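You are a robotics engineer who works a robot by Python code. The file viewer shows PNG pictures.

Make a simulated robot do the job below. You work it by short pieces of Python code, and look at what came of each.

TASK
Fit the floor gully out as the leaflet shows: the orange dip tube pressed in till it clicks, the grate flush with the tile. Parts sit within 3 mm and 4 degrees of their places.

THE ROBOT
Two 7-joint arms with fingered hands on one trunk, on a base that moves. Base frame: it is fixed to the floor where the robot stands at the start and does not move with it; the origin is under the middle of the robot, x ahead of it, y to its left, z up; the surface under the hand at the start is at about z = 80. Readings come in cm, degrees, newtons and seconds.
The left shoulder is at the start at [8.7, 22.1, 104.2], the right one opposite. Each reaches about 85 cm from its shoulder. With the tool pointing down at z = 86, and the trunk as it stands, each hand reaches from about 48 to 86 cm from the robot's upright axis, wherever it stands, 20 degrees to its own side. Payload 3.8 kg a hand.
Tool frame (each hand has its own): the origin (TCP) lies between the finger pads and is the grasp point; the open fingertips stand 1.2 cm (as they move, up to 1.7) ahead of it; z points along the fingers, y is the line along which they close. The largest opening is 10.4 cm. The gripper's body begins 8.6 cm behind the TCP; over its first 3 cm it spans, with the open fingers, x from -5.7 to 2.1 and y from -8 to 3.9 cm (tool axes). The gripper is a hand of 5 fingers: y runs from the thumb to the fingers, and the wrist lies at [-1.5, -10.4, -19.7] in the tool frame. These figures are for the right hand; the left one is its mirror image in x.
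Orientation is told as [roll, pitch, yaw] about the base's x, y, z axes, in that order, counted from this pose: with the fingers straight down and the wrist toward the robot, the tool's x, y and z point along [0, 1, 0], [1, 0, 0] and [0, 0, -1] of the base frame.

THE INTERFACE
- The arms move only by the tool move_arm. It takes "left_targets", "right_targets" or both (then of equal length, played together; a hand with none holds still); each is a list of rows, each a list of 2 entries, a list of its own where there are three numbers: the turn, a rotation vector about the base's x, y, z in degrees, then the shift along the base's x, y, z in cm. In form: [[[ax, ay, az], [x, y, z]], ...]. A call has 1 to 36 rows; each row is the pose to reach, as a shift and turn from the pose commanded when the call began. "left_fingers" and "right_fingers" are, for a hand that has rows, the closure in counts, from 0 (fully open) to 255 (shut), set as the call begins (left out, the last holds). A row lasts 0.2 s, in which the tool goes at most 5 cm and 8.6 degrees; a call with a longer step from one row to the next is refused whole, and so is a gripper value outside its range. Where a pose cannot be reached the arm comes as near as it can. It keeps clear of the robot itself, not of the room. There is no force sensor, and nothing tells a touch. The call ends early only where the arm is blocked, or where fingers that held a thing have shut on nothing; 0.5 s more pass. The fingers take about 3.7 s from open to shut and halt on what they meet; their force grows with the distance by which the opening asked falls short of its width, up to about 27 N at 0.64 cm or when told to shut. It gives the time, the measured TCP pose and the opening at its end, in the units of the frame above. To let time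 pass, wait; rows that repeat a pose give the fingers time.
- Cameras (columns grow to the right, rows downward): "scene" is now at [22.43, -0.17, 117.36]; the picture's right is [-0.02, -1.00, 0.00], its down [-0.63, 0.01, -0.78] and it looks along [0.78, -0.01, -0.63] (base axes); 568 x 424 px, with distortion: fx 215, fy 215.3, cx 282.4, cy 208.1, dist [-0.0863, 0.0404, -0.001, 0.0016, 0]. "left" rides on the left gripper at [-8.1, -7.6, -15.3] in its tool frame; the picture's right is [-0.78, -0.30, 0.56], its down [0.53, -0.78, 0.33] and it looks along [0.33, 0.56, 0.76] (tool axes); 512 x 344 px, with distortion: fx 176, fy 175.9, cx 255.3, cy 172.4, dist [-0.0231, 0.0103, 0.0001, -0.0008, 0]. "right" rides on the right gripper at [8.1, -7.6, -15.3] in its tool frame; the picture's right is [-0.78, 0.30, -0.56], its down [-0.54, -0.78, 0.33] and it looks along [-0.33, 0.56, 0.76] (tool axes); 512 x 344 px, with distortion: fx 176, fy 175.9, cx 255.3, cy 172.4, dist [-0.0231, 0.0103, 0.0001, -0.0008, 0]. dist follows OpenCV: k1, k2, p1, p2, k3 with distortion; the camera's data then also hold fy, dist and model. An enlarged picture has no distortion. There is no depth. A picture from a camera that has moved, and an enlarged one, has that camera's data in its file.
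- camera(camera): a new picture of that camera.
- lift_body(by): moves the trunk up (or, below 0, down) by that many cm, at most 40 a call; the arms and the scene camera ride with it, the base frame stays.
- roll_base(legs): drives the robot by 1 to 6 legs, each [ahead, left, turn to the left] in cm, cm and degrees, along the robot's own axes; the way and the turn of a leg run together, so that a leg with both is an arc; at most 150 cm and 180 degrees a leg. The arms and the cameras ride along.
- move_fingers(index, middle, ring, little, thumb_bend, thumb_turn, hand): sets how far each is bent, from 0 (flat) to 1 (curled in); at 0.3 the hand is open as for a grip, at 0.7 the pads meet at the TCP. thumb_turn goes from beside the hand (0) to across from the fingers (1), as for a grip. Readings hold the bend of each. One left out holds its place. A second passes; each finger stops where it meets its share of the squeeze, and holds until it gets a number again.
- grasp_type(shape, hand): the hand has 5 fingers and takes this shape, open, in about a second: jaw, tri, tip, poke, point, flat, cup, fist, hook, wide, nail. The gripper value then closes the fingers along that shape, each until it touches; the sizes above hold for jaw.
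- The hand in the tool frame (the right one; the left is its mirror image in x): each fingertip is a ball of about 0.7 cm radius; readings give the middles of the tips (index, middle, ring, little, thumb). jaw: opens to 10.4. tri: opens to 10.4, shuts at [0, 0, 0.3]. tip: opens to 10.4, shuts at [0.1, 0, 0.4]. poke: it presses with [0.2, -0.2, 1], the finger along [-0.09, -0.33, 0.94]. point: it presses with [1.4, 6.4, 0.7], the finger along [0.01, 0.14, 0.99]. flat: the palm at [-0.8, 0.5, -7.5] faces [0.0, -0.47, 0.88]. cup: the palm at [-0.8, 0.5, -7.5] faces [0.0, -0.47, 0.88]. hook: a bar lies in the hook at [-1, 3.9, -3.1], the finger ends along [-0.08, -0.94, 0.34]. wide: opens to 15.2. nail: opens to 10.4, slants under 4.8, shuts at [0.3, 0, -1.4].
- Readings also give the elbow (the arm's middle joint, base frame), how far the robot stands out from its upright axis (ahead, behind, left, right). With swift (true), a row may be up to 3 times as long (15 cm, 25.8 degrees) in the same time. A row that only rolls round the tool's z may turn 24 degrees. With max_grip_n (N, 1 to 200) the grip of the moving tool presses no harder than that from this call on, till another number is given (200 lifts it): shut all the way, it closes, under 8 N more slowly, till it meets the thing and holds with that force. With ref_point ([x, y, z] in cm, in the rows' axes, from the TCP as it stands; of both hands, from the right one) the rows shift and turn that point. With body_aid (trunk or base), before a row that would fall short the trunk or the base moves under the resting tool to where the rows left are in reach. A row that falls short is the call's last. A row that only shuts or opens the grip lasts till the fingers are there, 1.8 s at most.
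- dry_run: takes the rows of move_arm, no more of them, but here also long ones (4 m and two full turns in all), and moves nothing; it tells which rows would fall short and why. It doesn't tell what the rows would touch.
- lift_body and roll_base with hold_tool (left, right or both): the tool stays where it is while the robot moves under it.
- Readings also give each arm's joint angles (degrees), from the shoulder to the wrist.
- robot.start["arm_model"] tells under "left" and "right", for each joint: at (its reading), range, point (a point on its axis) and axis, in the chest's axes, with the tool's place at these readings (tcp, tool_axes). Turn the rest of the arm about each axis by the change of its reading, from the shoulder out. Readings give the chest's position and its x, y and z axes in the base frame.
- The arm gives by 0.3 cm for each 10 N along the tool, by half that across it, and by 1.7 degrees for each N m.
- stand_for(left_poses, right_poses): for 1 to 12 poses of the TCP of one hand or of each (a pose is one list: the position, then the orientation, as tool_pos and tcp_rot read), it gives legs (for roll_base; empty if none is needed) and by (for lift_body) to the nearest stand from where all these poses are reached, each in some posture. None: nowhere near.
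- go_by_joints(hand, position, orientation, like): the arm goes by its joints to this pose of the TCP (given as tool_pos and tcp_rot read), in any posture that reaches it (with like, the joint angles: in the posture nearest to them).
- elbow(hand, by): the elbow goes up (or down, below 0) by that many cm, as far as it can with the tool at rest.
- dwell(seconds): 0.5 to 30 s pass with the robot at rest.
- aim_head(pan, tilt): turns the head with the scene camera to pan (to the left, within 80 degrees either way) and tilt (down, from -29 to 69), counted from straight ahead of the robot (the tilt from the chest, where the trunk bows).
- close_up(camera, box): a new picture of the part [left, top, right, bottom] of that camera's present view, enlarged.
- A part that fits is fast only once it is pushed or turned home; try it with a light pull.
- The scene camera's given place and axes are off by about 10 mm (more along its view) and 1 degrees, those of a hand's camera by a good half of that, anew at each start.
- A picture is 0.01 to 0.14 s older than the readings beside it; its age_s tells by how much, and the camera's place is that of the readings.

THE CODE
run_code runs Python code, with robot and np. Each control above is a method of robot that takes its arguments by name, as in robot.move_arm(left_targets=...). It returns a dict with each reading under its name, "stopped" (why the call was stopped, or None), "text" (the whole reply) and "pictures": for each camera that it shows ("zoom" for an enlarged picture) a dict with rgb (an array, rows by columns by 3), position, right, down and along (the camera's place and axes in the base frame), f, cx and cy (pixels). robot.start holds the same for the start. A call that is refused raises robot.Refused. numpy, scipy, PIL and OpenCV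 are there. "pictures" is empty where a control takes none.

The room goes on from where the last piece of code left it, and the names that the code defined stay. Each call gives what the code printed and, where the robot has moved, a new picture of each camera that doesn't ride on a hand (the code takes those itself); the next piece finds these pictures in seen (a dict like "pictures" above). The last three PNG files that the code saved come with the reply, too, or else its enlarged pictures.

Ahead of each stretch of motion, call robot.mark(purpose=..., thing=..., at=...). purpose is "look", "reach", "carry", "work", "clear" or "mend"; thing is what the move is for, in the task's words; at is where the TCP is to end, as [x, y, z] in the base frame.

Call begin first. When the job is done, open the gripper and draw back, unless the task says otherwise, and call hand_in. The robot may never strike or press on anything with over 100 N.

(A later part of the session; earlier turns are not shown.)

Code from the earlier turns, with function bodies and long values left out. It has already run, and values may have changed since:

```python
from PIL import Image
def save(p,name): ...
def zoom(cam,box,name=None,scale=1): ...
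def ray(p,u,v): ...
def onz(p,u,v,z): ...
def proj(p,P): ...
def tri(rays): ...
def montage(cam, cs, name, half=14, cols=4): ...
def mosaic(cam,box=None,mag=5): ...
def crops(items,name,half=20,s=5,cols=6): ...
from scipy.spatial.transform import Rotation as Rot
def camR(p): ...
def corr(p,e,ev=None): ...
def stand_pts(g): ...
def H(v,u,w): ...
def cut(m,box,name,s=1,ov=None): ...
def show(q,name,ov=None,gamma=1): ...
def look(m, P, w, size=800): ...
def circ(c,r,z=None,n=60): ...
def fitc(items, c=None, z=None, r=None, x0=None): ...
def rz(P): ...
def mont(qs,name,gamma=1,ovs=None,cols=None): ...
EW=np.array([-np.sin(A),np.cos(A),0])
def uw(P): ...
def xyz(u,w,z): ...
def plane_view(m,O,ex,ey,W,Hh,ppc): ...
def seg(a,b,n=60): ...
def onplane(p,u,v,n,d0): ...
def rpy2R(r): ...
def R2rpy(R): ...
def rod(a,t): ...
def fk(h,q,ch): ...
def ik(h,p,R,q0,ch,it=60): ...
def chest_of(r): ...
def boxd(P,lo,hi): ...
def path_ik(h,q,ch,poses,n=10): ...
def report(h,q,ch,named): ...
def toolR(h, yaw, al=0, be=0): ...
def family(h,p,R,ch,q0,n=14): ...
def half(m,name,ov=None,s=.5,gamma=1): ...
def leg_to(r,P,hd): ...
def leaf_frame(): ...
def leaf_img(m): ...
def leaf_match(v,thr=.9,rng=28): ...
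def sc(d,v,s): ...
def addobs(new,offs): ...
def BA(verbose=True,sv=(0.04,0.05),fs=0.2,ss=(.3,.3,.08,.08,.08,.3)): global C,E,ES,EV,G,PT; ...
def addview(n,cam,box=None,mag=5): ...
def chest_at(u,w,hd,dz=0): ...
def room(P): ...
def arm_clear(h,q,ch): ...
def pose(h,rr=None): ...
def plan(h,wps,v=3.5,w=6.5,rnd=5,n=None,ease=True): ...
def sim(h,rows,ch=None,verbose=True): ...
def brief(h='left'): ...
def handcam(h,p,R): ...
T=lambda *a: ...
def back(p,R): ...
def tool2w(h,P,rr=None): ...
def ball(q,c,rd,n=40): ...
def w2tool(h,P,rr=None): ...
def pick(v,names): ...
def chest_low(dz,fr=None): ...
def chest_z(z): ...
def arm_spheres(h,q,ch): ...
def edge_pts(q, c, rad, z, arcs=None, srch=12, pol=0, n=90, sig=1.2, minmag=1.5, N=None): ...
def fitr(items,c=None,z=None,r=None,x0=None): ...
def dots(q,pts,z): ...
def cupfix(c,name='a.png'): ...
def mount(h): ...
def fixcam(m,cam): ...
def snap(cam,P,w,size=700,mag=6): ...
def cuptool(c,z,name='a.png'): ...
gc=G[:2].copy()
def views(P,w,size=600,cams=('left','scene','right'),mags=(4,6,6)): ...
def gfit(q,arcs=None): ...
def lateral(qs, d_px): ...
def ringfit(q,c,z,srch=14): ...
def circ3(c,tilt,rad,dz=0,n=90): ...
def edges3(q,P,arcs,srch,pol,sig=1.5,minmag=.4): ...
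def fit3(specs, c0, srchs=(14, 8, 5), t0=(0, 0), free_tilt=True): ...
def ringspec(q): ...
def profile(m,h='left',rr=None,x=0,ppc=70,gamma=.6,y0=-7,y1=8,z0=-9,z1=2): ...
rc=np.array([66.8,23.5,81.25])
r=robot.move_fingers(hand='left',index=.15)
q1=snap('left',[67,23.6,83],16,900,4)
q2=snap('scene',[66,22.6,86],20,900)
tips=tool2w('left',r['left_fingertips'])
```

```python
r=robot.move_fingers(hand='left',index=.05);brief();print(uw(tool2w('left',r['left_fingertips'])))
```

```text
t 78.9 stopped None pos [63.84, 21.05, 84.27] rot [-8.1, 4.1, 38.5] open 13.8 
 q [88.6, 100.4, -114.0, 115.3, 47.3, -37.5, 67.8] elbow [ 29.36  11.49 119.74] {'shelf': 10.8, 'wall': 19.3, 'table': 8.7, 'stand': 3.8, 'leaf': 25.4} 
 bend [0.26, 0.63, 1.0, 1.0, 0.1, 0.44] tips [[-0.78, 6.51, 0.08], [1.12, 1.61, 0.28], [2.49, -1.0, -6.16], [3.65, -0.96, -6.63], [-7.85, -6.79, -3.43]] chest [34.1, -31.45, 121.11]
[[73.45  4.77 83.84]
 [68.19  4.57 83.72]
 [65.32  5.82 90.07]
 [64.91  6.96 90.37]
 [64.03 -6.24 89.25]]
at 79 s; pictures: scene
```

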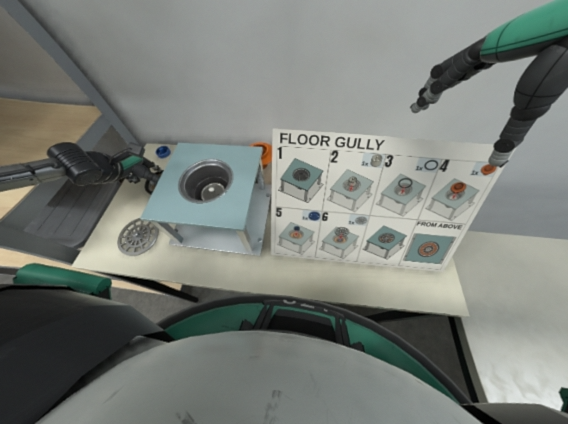

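```python
r=robot.move_fingers(hand='left',index=.56,middle=.12)
Rr=T(14,7,2);pr=rc-Rr@[.2,4.6,-.1]
rl=plan('left',[(pr+[0,0,2.8],Rr)],v=.3,w=1.0);sim('left',rl)
p0,Ra=pose('left');print(np.array([uw(p0+t+Rot.from_rotvec(a,degrees=True).apply(Ra@[-7.85,-6.8,-3.4])) for a,t in rl[::6]]))
r=robot.move_arm(left_targets=rl);brief();print(uw(tool2w('left',r['left_fingertips'])))
```

```text
left 30 rows; err 0.0 [  86.  100. -109.  112.   64.  -36.   26.] {'shelf': 10.8, 'wall': 18.6, 'table': 8.7, 'stand': 3.6, 'leaf': 25.4}
[[63.96 -6.23 89.2 ]
 [63.02 -5.77 89.01]
 [62.03 -5.21 88.82]
 [61.06 -4.58 88.65]
 [60.12 -3.86 88.51]]
t 86.5 stopped None pos [62.47, 22.21, 84.48] rot [2.0, 6.8, 14.3] open 11.65 
 q [86.7, 100.7, -109.7, 112.3, 63.8, -36.4, 26.6] elbow [ 29.32  11.33 120.1 ] {'shelf': 10.9, 'wall': 18.7, 'table': 9.3, 'stand': 3.7, 'leaf': 26.6} 
 bend [0.48, 0.12, 1.0, 1.0, 0.06, 0.43] tips [[-0.62, 3.35, 0.69], [1.15, 8.9, -0.5], [2.49, -1.0, -6.16], [3.65, -0.96, -6.63], [-7.72, -7.02, -3.55]] chest [34.04, -31.42, 121.04]
[[69.38  3.79 83.38]
 [75.08  5.37 83.96]
 [65.95  6.74 90.8 ]
 [66.08  7.88 91.3 ]
 [59.38 -3.21 88.57]]
at 87 s; pictures: scene
```

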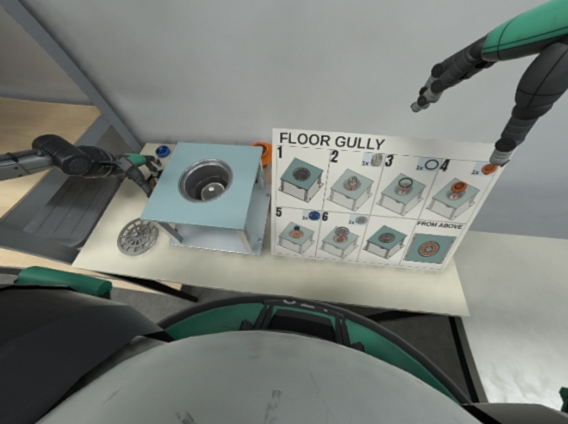

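```python
q1=snap('left',[67.5,23.8,84],15,900,4);q2=snap('scene',[67.5,23.8,85],15,900)
tips=tool2w('left',r['left_fingertips']);mont([q1,q2],'a.png',.6,[tips]);print(w2tool('left',q2['position']))
Image.fromarray(np.hstack([profile(q['raw'],'left',x=.3,y0=0,y1=11) for q in (q1,q2)])).save('b.png')
```

```text
[-43.   -35.63 -45.64]
at 87 s; pictures: a.png, b.png
```

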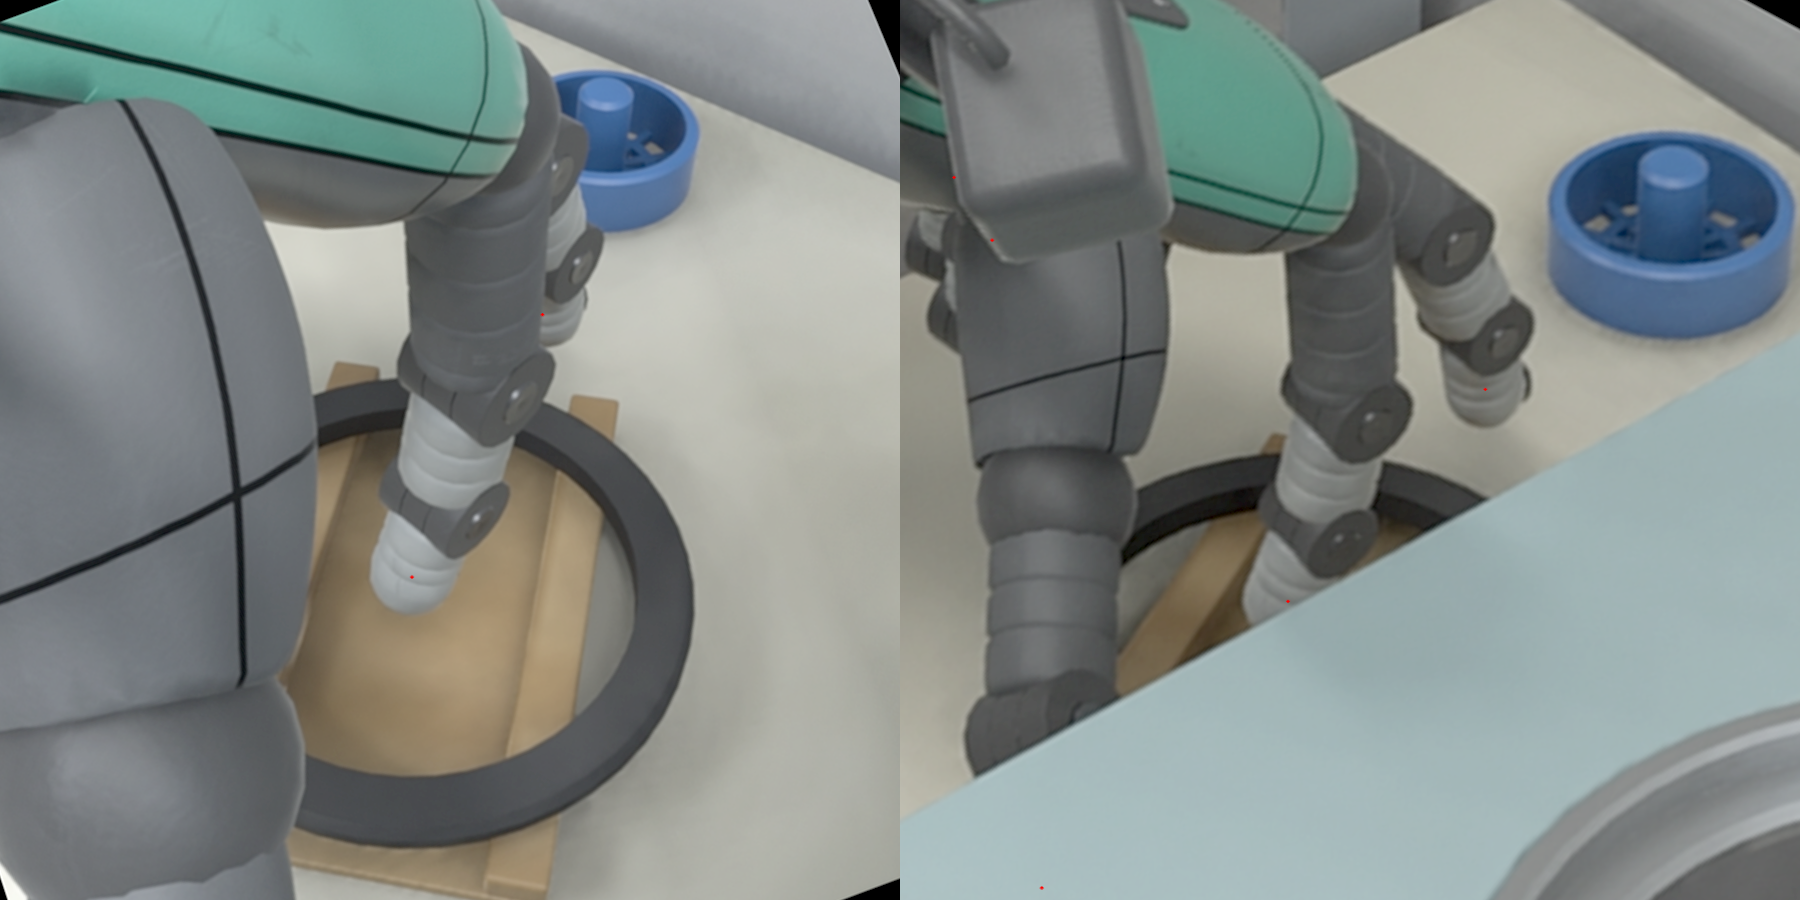

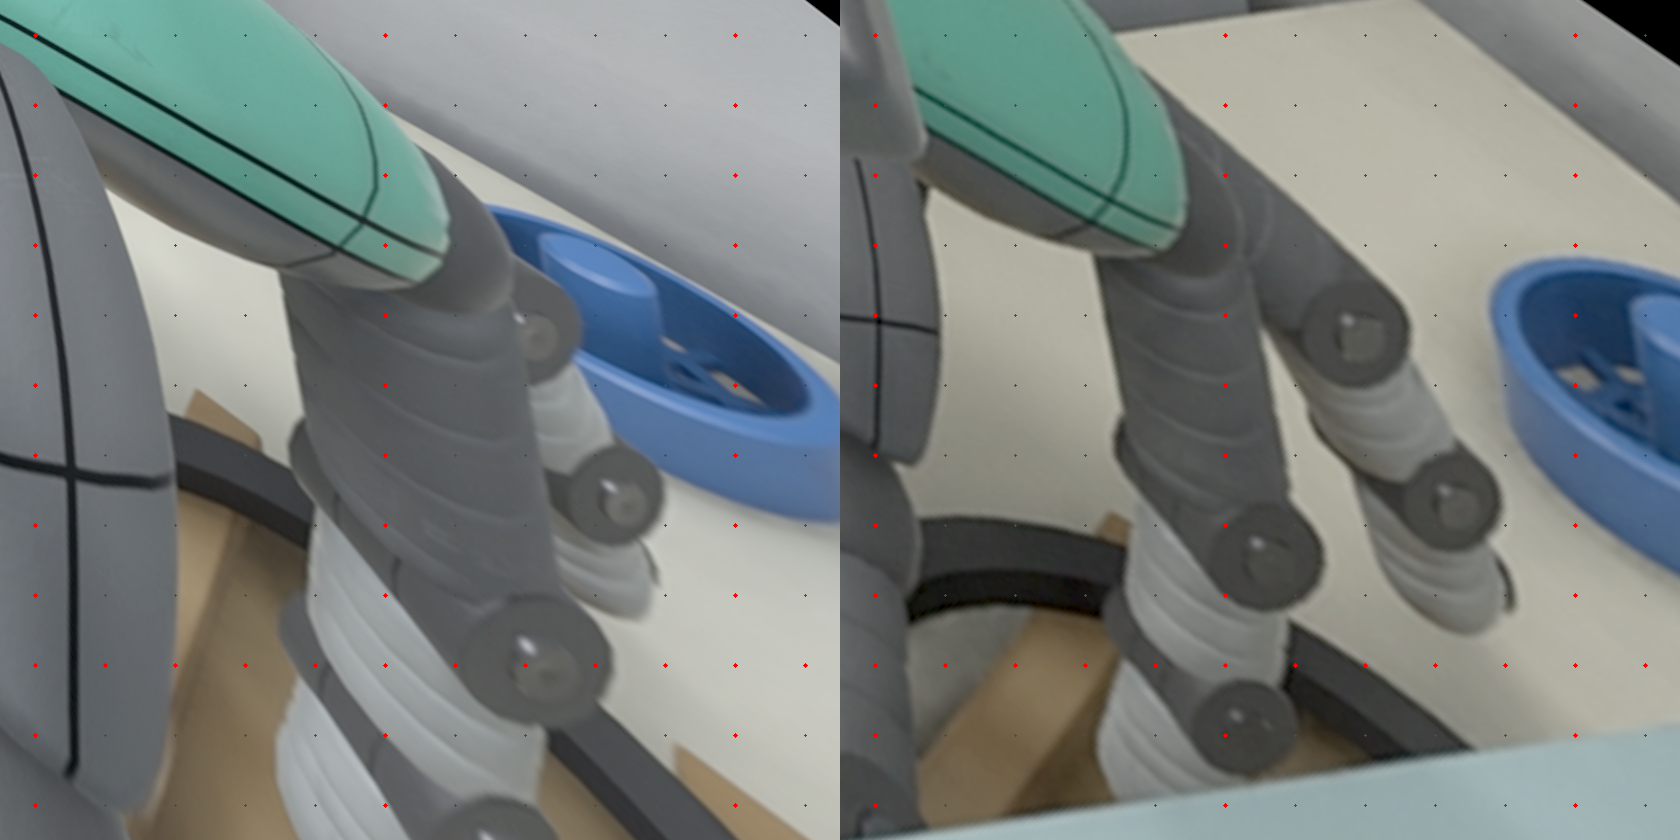

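```python
def ringspec(q): return [(q,3.9,0,[(255,330)],-1),(q,3.9,0,[(5,50),(105,120)],1),(q,3.9,-.6,[(10,50),(105,120)],-1),(q,4.87,-.1,[(-10,50),(105,115)],1)]
x,e,n=fit3(ringspec(q1),[66.8,23.5,81.58],(20,10,6),free_tilt=False);print(x,e,n)
ti=np.array([-.62,2.87,.62]);tm=np.array([1.15,8.9,-.5])
from scipy.optimize import brentq
al=brentq(lambda a:(T(19,a,3)@(tm-ti))[2],0,25);Rr=T(19,al,3);dl=Rr@(tm-ti);print(al,dl,np.linalg.norm(dl),np.degrees(np.arctan2(dl[1],dl[0])));dl/=np.linalg.norm(dl)
rc=np.r_[x[:2],81.17];pr=rc+3.03*dl-Rr@tm
rl=plan('left',[(pr+[0,0,1.6],Rr)],v=1,w=2.5);q=sim('left',rl);report('left',q,chest_of(r),[('d',pr,Rr)])
r=robot.move_arm(left_targets=rl,max_grip_n=4);brief()
q1=snap('left',rc,13,900,4);tips=tool2w('left',r['left_fingertips'])[:2]
x,e,n=fit3(ringspec(q1),x[:3],(20,10,6),free_tilt=False);print(x,e,n,tips-x[:3],np.linalg.norm((tips-x[:3])[:,:2],axis=1))
show(q1,'a.png',[circ(x,3.9),tips],.6);
```

```text
[66.54 23.5  81.67 -0.    0.  ] 0.005 69
11.388710949555879 [5.22 3.67 0.  ] 6.38343167896391 35.120646285437495
left 5 rows; err 0.0 [  87.  100. -110.  114.   60.  -43.   35.] {'shelf': 10.6, 'wall': 18.8, 'table': 8.7, 'stand': 2.9, 'leaf': 25.2}
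  l d err 0.0 [  86.   98. -111.  113.   59.  -41.   37.] elbow [ 30.  12. 120.] {'table': 7.1, 'stand': 1.5}
t 87.9 stopped None pos [61.04, 21.22, 84.05] rot [3.1, 11.4, 19.4] open 11.66 
 q [86.2, 100.0, -109.1, 114.3, 60.9, -43.4, 34.2] elbow [ 29.48  11.89 120.07] {'shelf': 10.6, 'wall': 19.7, 'table': 8.8, 'stand': 3.1, 'leaf': 25.3} 
 bend [0.48, 0.12, 1.0, 1.0, 0.05, 0.43] tips [[-0.62, 3.35, 0.69], [1.15, 8.9, -0.5], [2.49, -1.0, -6.16], [3.65, -0.96, -6.63], [-7.72, -7.02, -3.55]] chest [34.03, -31.42, 121.04]
[66.56 23.42 81.72 -0.   -0.  ] 0.007 61 [[-2.36 -1.71  0.96]
 [ 2.44  1.79  1.12]] [2.92 3.03]
at 88 s; pictures: scene, a.png
```

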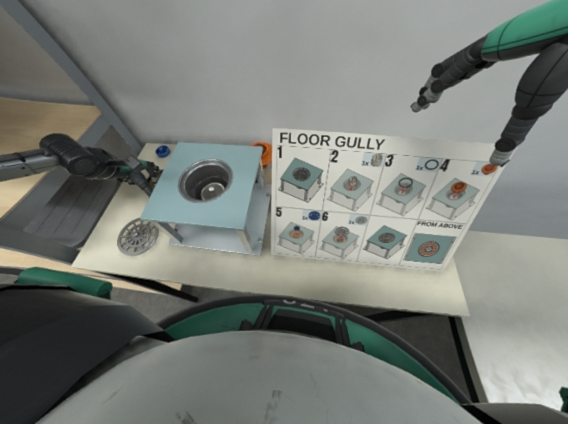

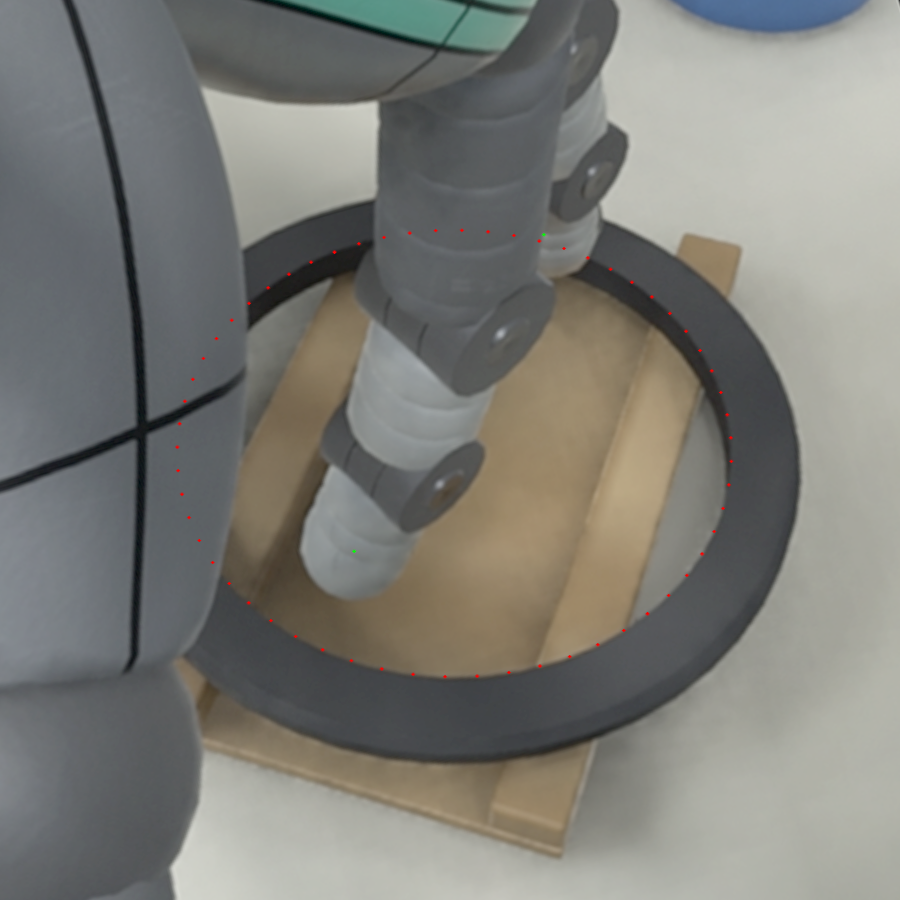

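```python
p0,Ra=pose('left')
rl=plan('left',[(p0-.08*dl-[0,0,1.47],Ra)],v=.9)
r=robot.move_arm(left_targets=rl);brief()
def ringchk(x,name='a.png',ft=False):
    global q1
    q1=snap('left',x[:3],13,900,4);tips=tool2w('left',r['left_fingertips'])[:2]
    x,e,n=fit3(ringspec(q1),x[:3],(20,10,6),free_tilt=ft);print('ring',x,e,n,'in tool',w2tool('left',x[:3]),'tips',(tips-x[:3]).ravel(),np.linalg.norm((tips-x[:3])[:,:2],axis=1),np.linalg.norm(tips[0]-tips[1]))
    show(q1,name,[circ3(x,x[3:],3.9),tips],.6);return x
x=ringchk(x)
r=robot.move_fingers(hand='left',index=.68);brief();x=ringchk(x,'b.png')
```

```text
t 89.0 stopped None pos [61.07, 21.16, 82.37] rot [3.0, 11.6, 19.3] open 11.67 
 q [84.8, 98.4, -110.5, 113.0, 58.9, -41.0, 36.4] elbow [ 30.42  11.51 120.08] {'shelf': 10.0, 'wall': 19.7, 'table': 7.2, 'stand': 1.5, 'leaf': 25.1} 
 bend [0.48, 0.12, 1.0, 1.0, 0.05, 0.43] tips [[-0.62, 3.35, 0.69], [1.15, 8.9, -0.5], [2.49, -1.0, -6.16], [3.65, -0.96, -6.63], [-7.72, -7.02, -3.55]] chest [34.04, -31.42, 121.04]
ring [66.63 23.48 81.46 -0.    0.  ] 0.006 64 in tool [ 0.37  6.08 -0.3 ] tips [-2.41 -1.83 -0.47  2.4   1.66 -0.33] [3.03 2.92] 5.945712741127013
t 90.2 stopped None pos [61.07, 21.18, 82.41] rot [3.1, 11.3, 19.3] open 11.2 
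 q [84.8, 98.5, -110.5, 113.1, 58.8, -41.0, 36.4] elbow [ 30.42  11.51 120.08] {'shelf': 10.1, 'wall': 19.8, 'table': 7.2, 'stand': 1.6, 'leaf': 25.1} 
 bend [0.52, 0.13, 1.0, 1.0, 0.05, 0.43] tips [[-0.72, 2.68, 0.69], [1.1, 8.73, -0.51], [2.49, -1.0, -6.16], [3.65, -0.96, -6.63], [-7.72, -7.02, -3.55]] chest [34.03, -31.43, 121.04]
ring [66.4  23.44 81.58 -0.    0.  ] 0.005 62 in tool [ 0.39  5.83 -0.3 ] tips [-2.76 -2.09 -0.41  2.5   1.61 -0.33] [3.46 2.97] 6.43077755796296
at 90 s; pictures: scene, a.png, b.png
```

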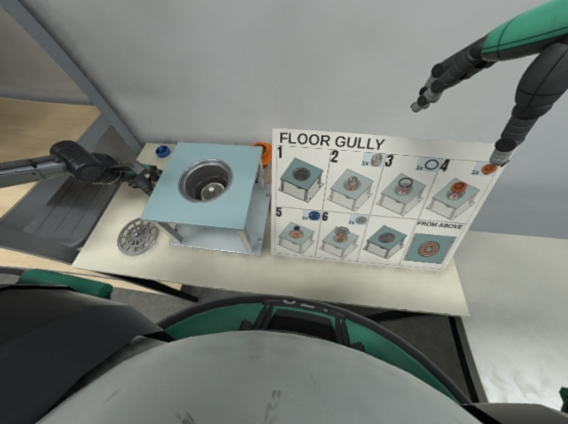

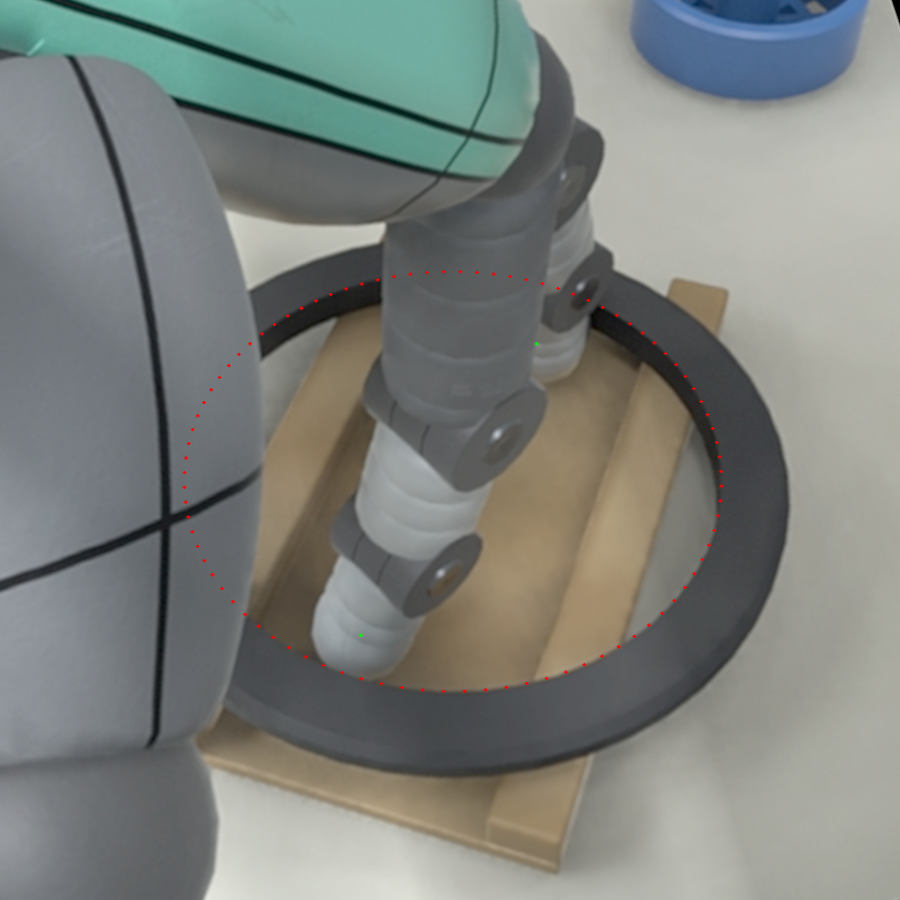

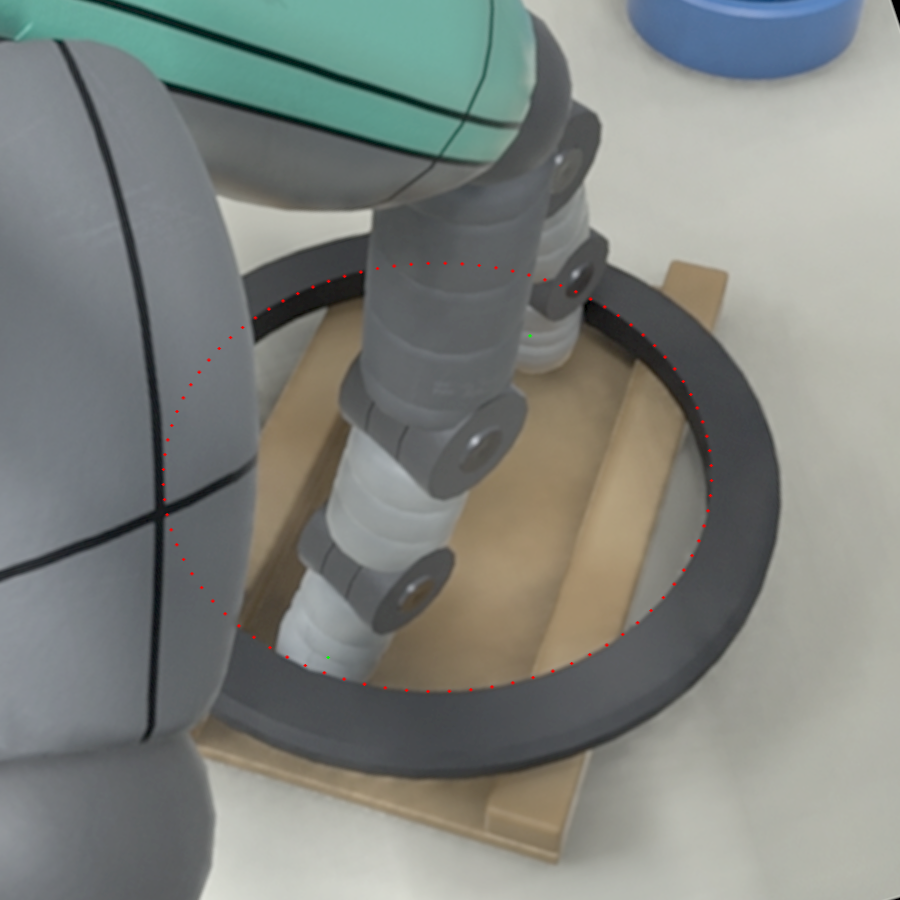

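```python
robot.mark(purpose='carry',thing='black sealing ring',at=[gc[0]-5,gc[1],92.6])
rt=w2tool('left',x[:3]);p0,Ra=pose('left')
r=robot.move_arm(left_targets=plan('left',[(p0+[0,0,1.8],Ra)],v=1));brief()
x=ringchk(np.r_[tool2w('left',rt)[0],0,0],'a.png',True)
r=robot.dwell(seconds=2);brief()
x=ringchk(np.r_[tool2w('left',rt)[0],0,0],'b.png',True)
```

```text
t 91.7 stopped None pos [61.02, 21.09, 84.41] rot [3.1, 11.3, 19.3] open 11.19 
 q [85.5, 100.3, -108.0, 114.8, 61.1, -43.8, 34.1] elbow [ 29.56  11.81 120.23] {'shelf': 10.7, 'wall': 19.7, 'table': 9.1, 'stand': 3.3, 'leaf': 25.2} 
 bend [0.52, 0.13, 1.0, 1.0, 0.05, 0.43] tips [[-0.72, 2.68, 0.69], [1.25, 8.83, -0.49], [2.49, -1.0, -6.16], [3.65, -0.96, -6.63], [-7.72, -7.02, -3.55]] chest [34.03, -31.43, 121.04]
ring [66.35 23.41 83.61  0.64  0.42] 0.007 65 in tool [ 0.45  5.84 -0.33] tips [-2.75 -2.14 -0.44  2.55  1.73 -0.38] [3.49 3.08] 6.5647391418090715
t 93.7 stopped None pos [61.02, 21.09, 84.4] rot [3.1, 11.3, 19.3] open 11.18 
 q [85.5, 100.3, -108.0, 114.8, 61.1, -43.8, 34.1] elbow [ 29.56  11.81 120.23] {'shelf': 10.7, 'wall': 19.7, 'table': 9.1, 'stand': 3.3, 'leaf': 25.2} 
 bend [0.52, 0.13, 1.0, 1.0, 0.05, 0.43] tips [[-0.72, 2.68, 0.69], [1.03, 8.79, -0.56], [2.49, -1.0, -6.16], [3.65, -0.96, -6.63], [-7.72, -7.02, -3.55]] chest [34.03, -31.43, 121.04]
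ring [66.27 23.34 83.64  0.3   0.61] 0.008 63 in tool [ 0.4   5.74 -0.35] tips [-2.68 -2.07 -0.48  2.67  1.58 -0.36] [3.39 3.1 ] 6.477430045936427
at 94 s; pictures: scene, a.png, b.png
```

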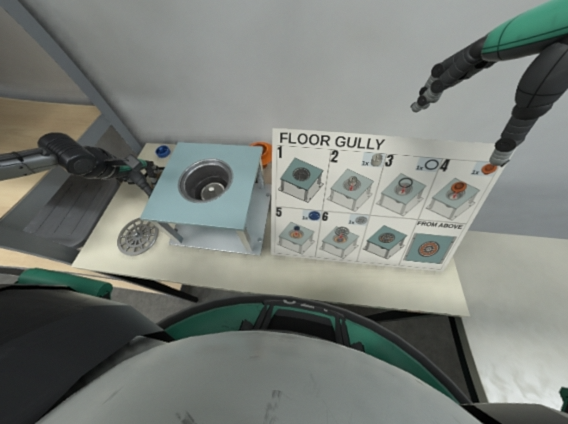

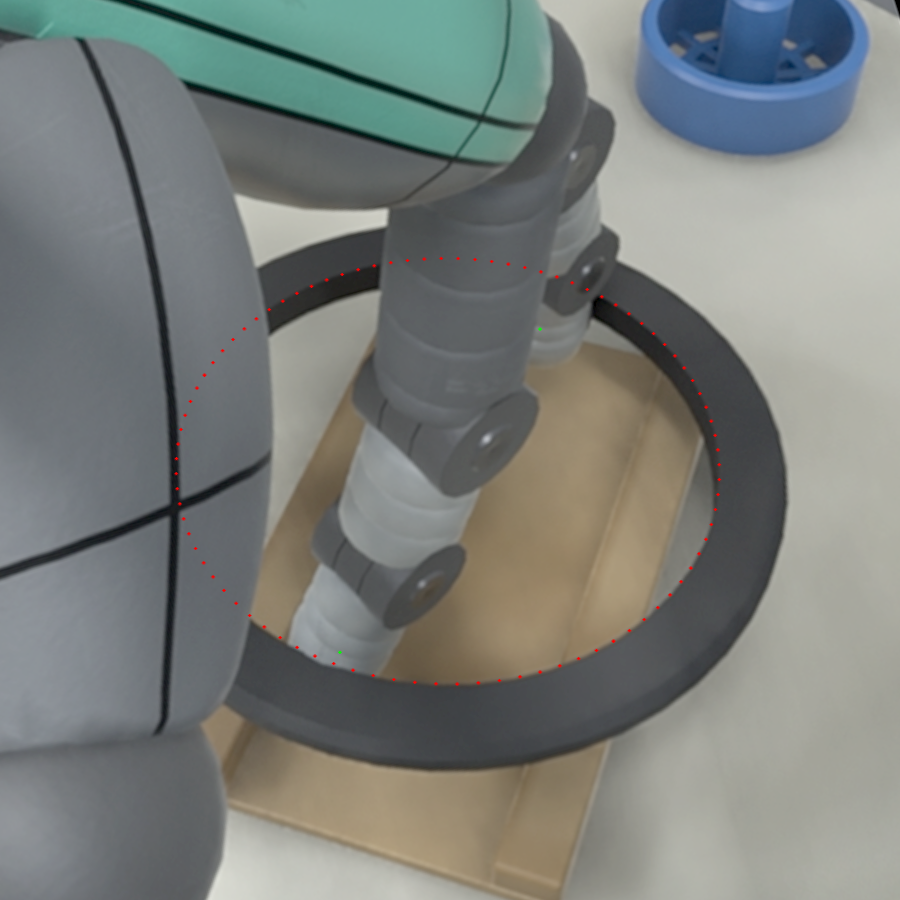

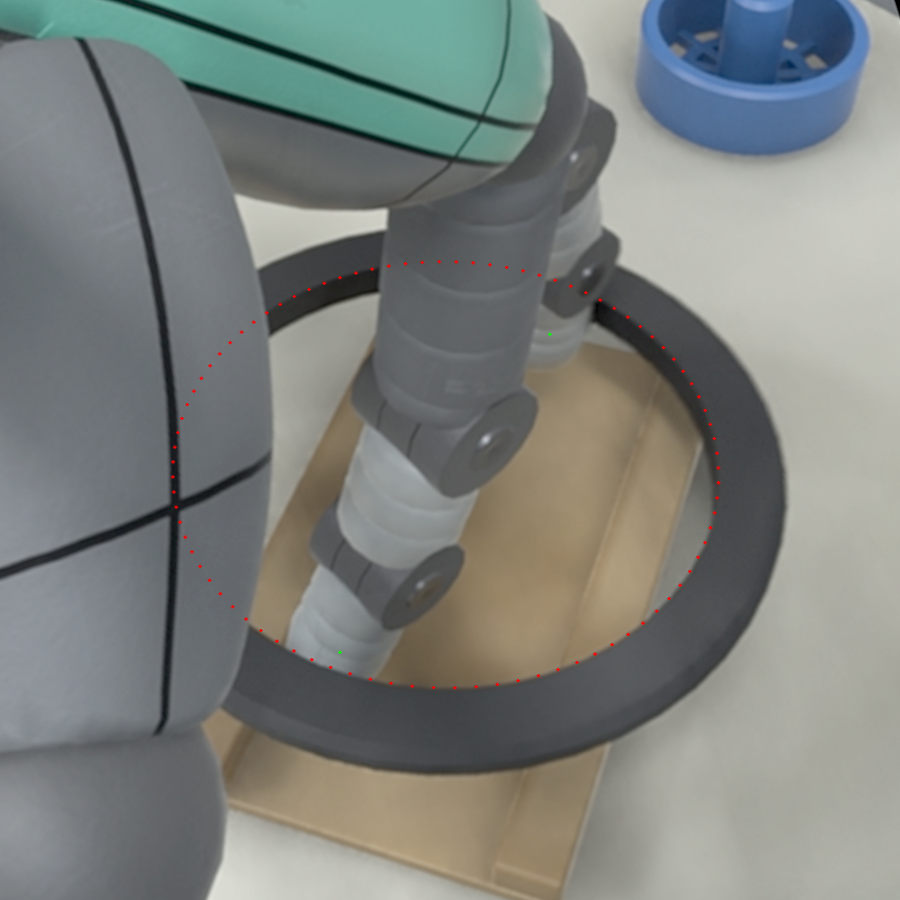

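```python
rt=w2tool('left',x[:3]);p0,Ra=pose('left');c0=x[:3].copy()
def yawed(R,d): return Rot.from_euler('z',d,degrees=True).as_matrix()@R
W=lambda c,R:(np.array(c)-R@rt,R)
Rg=yawed(Ra,-70)
wps=[W(c0+[0,0,6]+.8*EW,yawed(Ra,-8)),W(np.r_[(c0-1*EW)[:2],100],yawed(Ra,-22)),W(np.r_[gc+2*EW[:2],99.5],yawed(Ra,-66)),W(np.r_[gc,97.2],Rg)]
rl=plan('left',wps,v=3,w=7,rnd=[3,4,3]);q=sim('left',rl);report('left',q,chest_of(r),[('in',*W(np.r_[gc,91.8],Rg))])
for a,t in rl:
    Rk=Rot.from_rotvec(a,degrees=True).as_matrix()@Ra;c=p0+t+Rk@rt
    print(uw(c).round(1),'ring %.1f thumb %.1f'%(room(circ(c,4.9,c[2]-1.1))['stand'].min(),room(np.array([p0+t+Rk@[-7.7,-7,-3.55]]))['stand'][0]-.8),end=' | ')
print(robot.dry_run(left_targets=rl)['text'][:100])
```

```text
left 15 rows; err 0.0 [ 95. 100. -93. 135.  98. -64. -31.] {'shelf': 10.3, 'wall': 19.3, 'table': 10.0, 'stand': 4.3, 'leaf': 15.5}
  l in err 0.0 [ 90.  98. -99. 133.  92. -56. -32.] elbow [ 31.  12. 120.] {'stand': 1.7}
[70.1  4.6 84.6] ring 6.8 thumb 2.1 | [70.1  4.9 86.4] ring 7.0 thumb 2.9 | [70.1  5.1 89.2] ring 7.3 thumb 3.9 | [70.1  4.9 92. ] ring 7.0 thumb 4.8 | [70.2  4.4 94.8] ring 6.5 thumb 6.4 | [70.1  3.8 97.7] ring 6.0 thumb 8.7 | [69.5  1.8 99.7] ring 5.0 thumb 10.1 | [68.5 -1.1 99.9] ring 3.4 thumb 9.7 | [67.4 -4.1 99.8] ring 3.1 thumb 9.1 | [66.2 -7.1 99.7] ring 3.1 thumb 8.7 | [ 64.9 -10.   99.7] ring 3.0 thumb 8.5 | [ 63.6 -12.9  99.6] ring 2.9 thumb 8.5 | [ 62.4 -15.8  99.1] ring 2.4 thumb 8.1 | [ 62.1 -17.4  97.9] ring 1.3 thumb 6.9 | [ 62.  -18.   97.2] ring 0.5 thumb 6.2 | every row is in reach
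left fingertips at the last pose, as now bent (base frame): [[61.7, 1.3, 96.7]
at 94 s; pictures: scene
```

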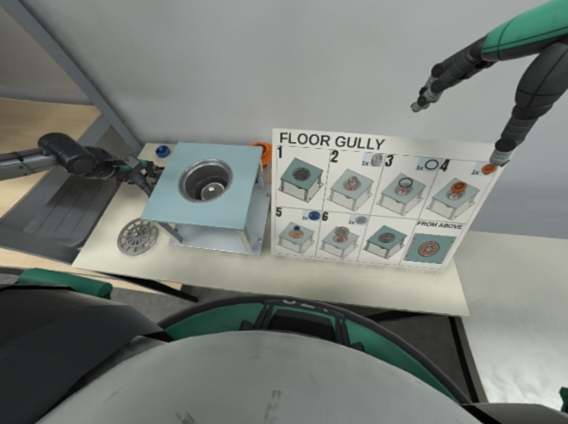

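```python
wps[-1]=W(np.r_[gc,96.5],Rg);rl=plan('left',wps,v=2.8,w=6.5,rnd=[3,4,3])
r=robot.move_arm(left_targets=rl);brief()
c=tool2w('left',rt)[0];print(c)
qs=views(np.r_[gc,95.8],14.5,700)
mont(qs,'a.png',.7,[circ(gc,6.2,G[2]),circ(c,3.9),circ(c,4.87,c[2]-.1)])
```

```text
t 97.8 stopped None pos [60.56, 3.6, 97.19] rot [3.1, 11.6, -50.7] open 11.26 
 q [96.8, 99.6, -96.3, 134.9, 96.8, -63.6, -30.6] elbow [ 30.08  11.59 120.26] {'shelf': 10.3, 'wall': 24.7, 'table': 21.9, 'stand': 6.4, 'leaf': 15.3} 
 bend [0.51, 0.12, 1.0, 1.0, 0.04, 0.43] tips [[-0.7, 2.78, 0.74], [1.17, 8.87, -0.51], [2.49, -1.0, -6.16], [3.65, -0.96, -6.63], [-7.72, -7.02, -3.55]] chest [34.01, -31.46, 121.11]
[64.47 -0.56 96.4 ]
at 98 s; pictures: scene
```

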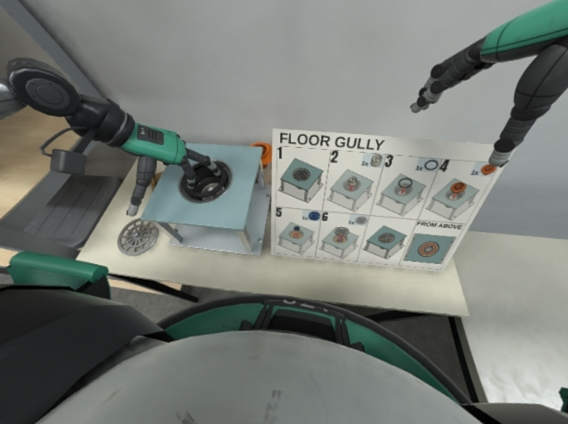

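View /workdir/runs/start0/a.png

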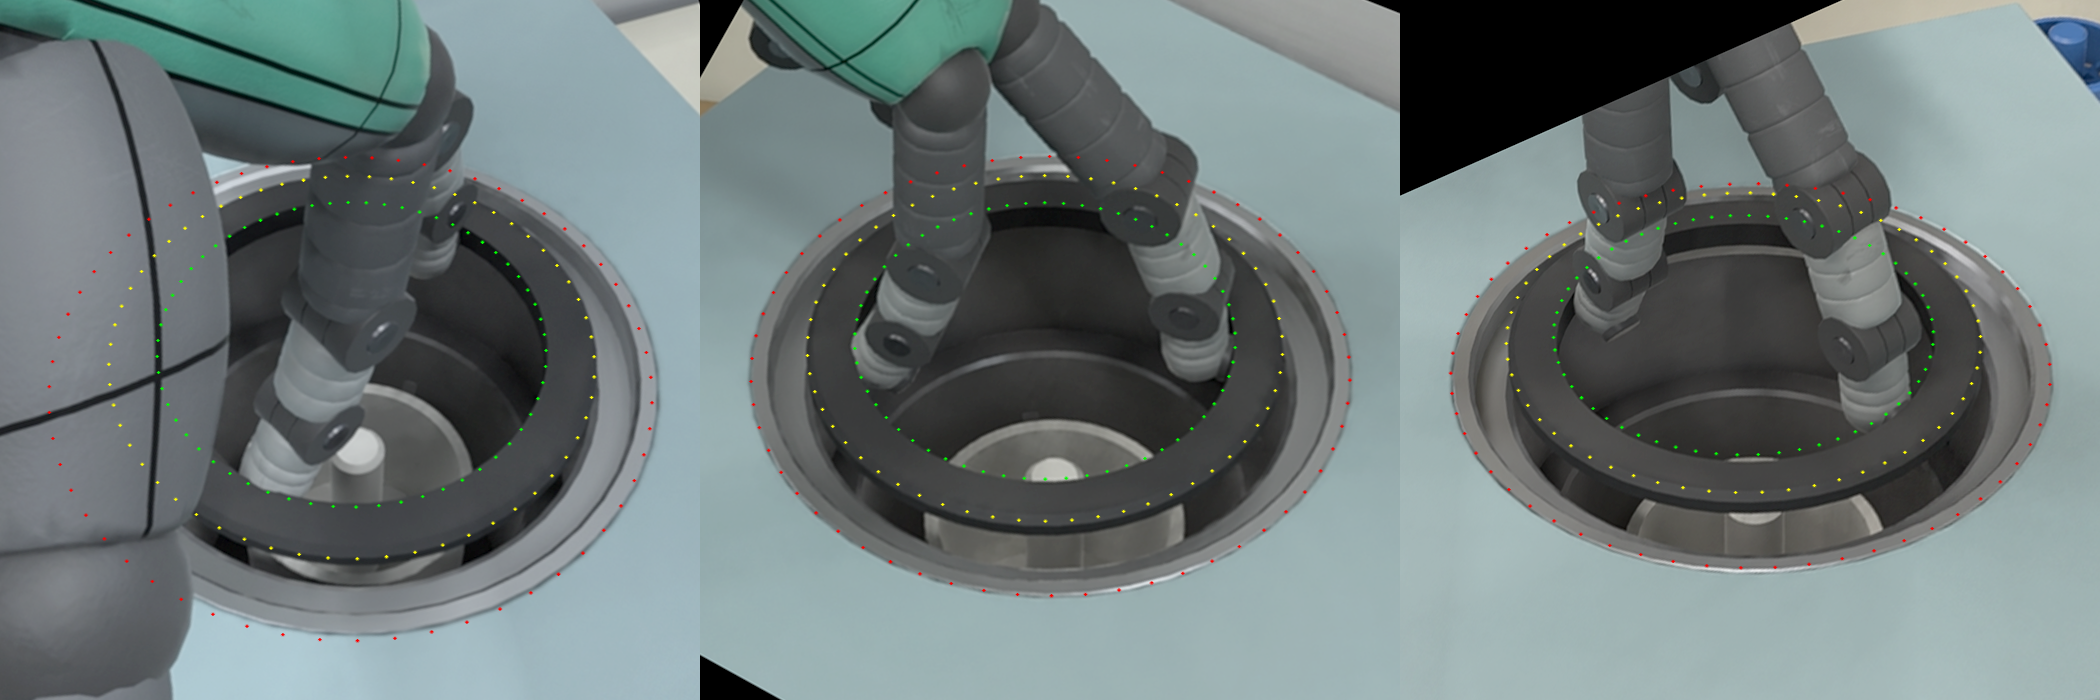

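```python
def reg(q,arcs):
    f=fitr([(q,edge_pts(q,gc,6.23,G[2],arcs,12,0))],z=G[2],r=6.23)
    # the tile is teal, the rim grey: use colour to find the edge
    t=dict(q);c=q['rgb'].astype(float);t['rgb']=np.repeat(((c[...,1]+c[...,2])/2-c[...,0])[...,None],3,2)*4
    f=fitr([(t,edge_pts(t,f,6.23,G[2],arcs,10,1,minmag=3))],z=G[2],r=6.23)
    q['position']=q['position']+np.r_[gc-f[:2],0];return np.r_[f[:2]-gc,f[4:]]
print(reg(qs[0],[(245,400)]),reg(qs[1],[(135,400)]),reg(qs[2],[(140,400)]))
sp=[(qs[0],3.9,0,[(260,330)],-1),(qs[0],4.87,-.15,[(-10,45)],1),(qs[1],4.87,-.15,[(-10,40),(75,100),(140,190)],1),(qs[1],3.9,0,[(250,295)],-1),(qs[2],4.87,-.15,[(-10,40),(80,105),(145,190)],1)]
x,e,n=fit3(sp,c,(12,7,5));print(x,e,n,x[:2]-gc)
x2,e,n=fit3(sp[2:],c,(12,7,5));print(x2,e,n)
mont(qs,'b.png',.7,[circ(gc,6.23,G[2]),circ3(x,x[3:],3.9),circ3(x,x[3:],4.87,-.15)])
```

```text
[ 0.12 -0.13  0.01 20.  ] [ 0.01 -0.    0.01 71.  ] [ 0.01 -0.1   0.03 72.  ]
[64.46 -0.54 96.4   0.93 -0.83] 0.019 94 [-0.15  0.01]
[64.49 -0.51 96.37  1.45 -0.59] 0.029 67
at 98 s; pictures: none, as the robot has not moved
```

```python
p0,Ra=pose('left');d=np.array([.14,-.03,0])
rl=plan('left',[(p0+d-[0,0,.5],Ra),(p0+d-[0,0,4.5],Ra)],v=.8,rnd=.2)
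r=robot.move_arm(left_targets=rl);brief()
c=tool2w('left',rt)[0];print(c)
qs=views(np.r_[gc,94],14.5,650)
mont(qs,'a.png',.55,[circ(gc,6.23,G[2]),circ(gc,3.9,91.78,30)])
```

```text
t 99.7 stopped None pos [60.77, 3.53, 92.67] rot [3.0, 11.4, -50.7] open 11.09 
 q [91.5, 97.9, -100.3, 133.2, 91.6, -56.2, -31.3] elbow [ 30.85  11.69 120.42] {'shelf': 9.7, 'wall': 24.6, 'table': 17.4, 'stand': 1.8, 'leaf': 15.0} 
 bend [0.53, 0.12, 1.0, 1.0, 0.04, 0.43] tips [[-0.73, 2.48, 0.69], [1.09, 9.01, -0.58], [2.49, -1.0, -6.16], [3.65, -0.96, -6.63], [-7.72, -7.02, -3.55]] chest [34.0, -31.46, 121.11]
[64.68 -0.64 91.9 ]
at 100 s; pictures: scene, a.png
```

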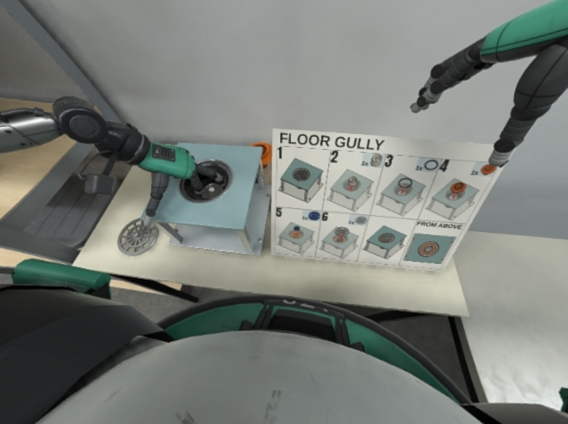

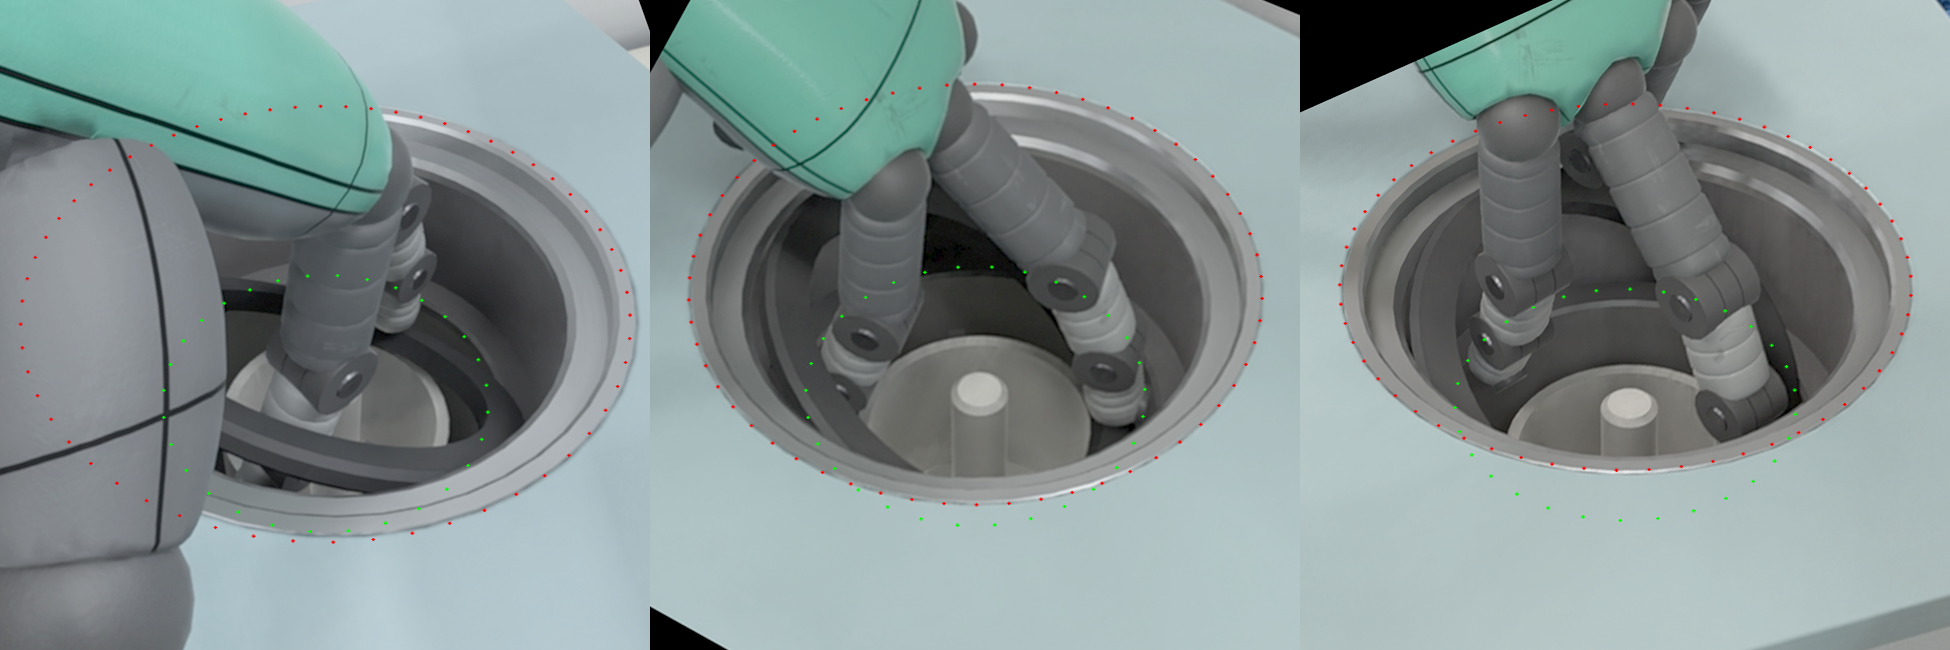

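```python
qs=views(np.r_[gc,93.5],12.5,1000,mags=(5,6,6))
print(reg(qs[0],[(245,310),(30,60)]),reg(qs[1],[(200,340),(20,80)]),reg(qs[2],[(200,340),(20,70)]))
for q,n in zip(qs,'def'): show(q,n+'.png',None,.5)
```

```text
[ 0.06 -0.17  0.    9.  ] [ 0.02 -0.    0.01 46.  ] [ 0.02 -0.11  0.01 42.  ]
at 100 s; pictures: d.png, e.png, f.png
```

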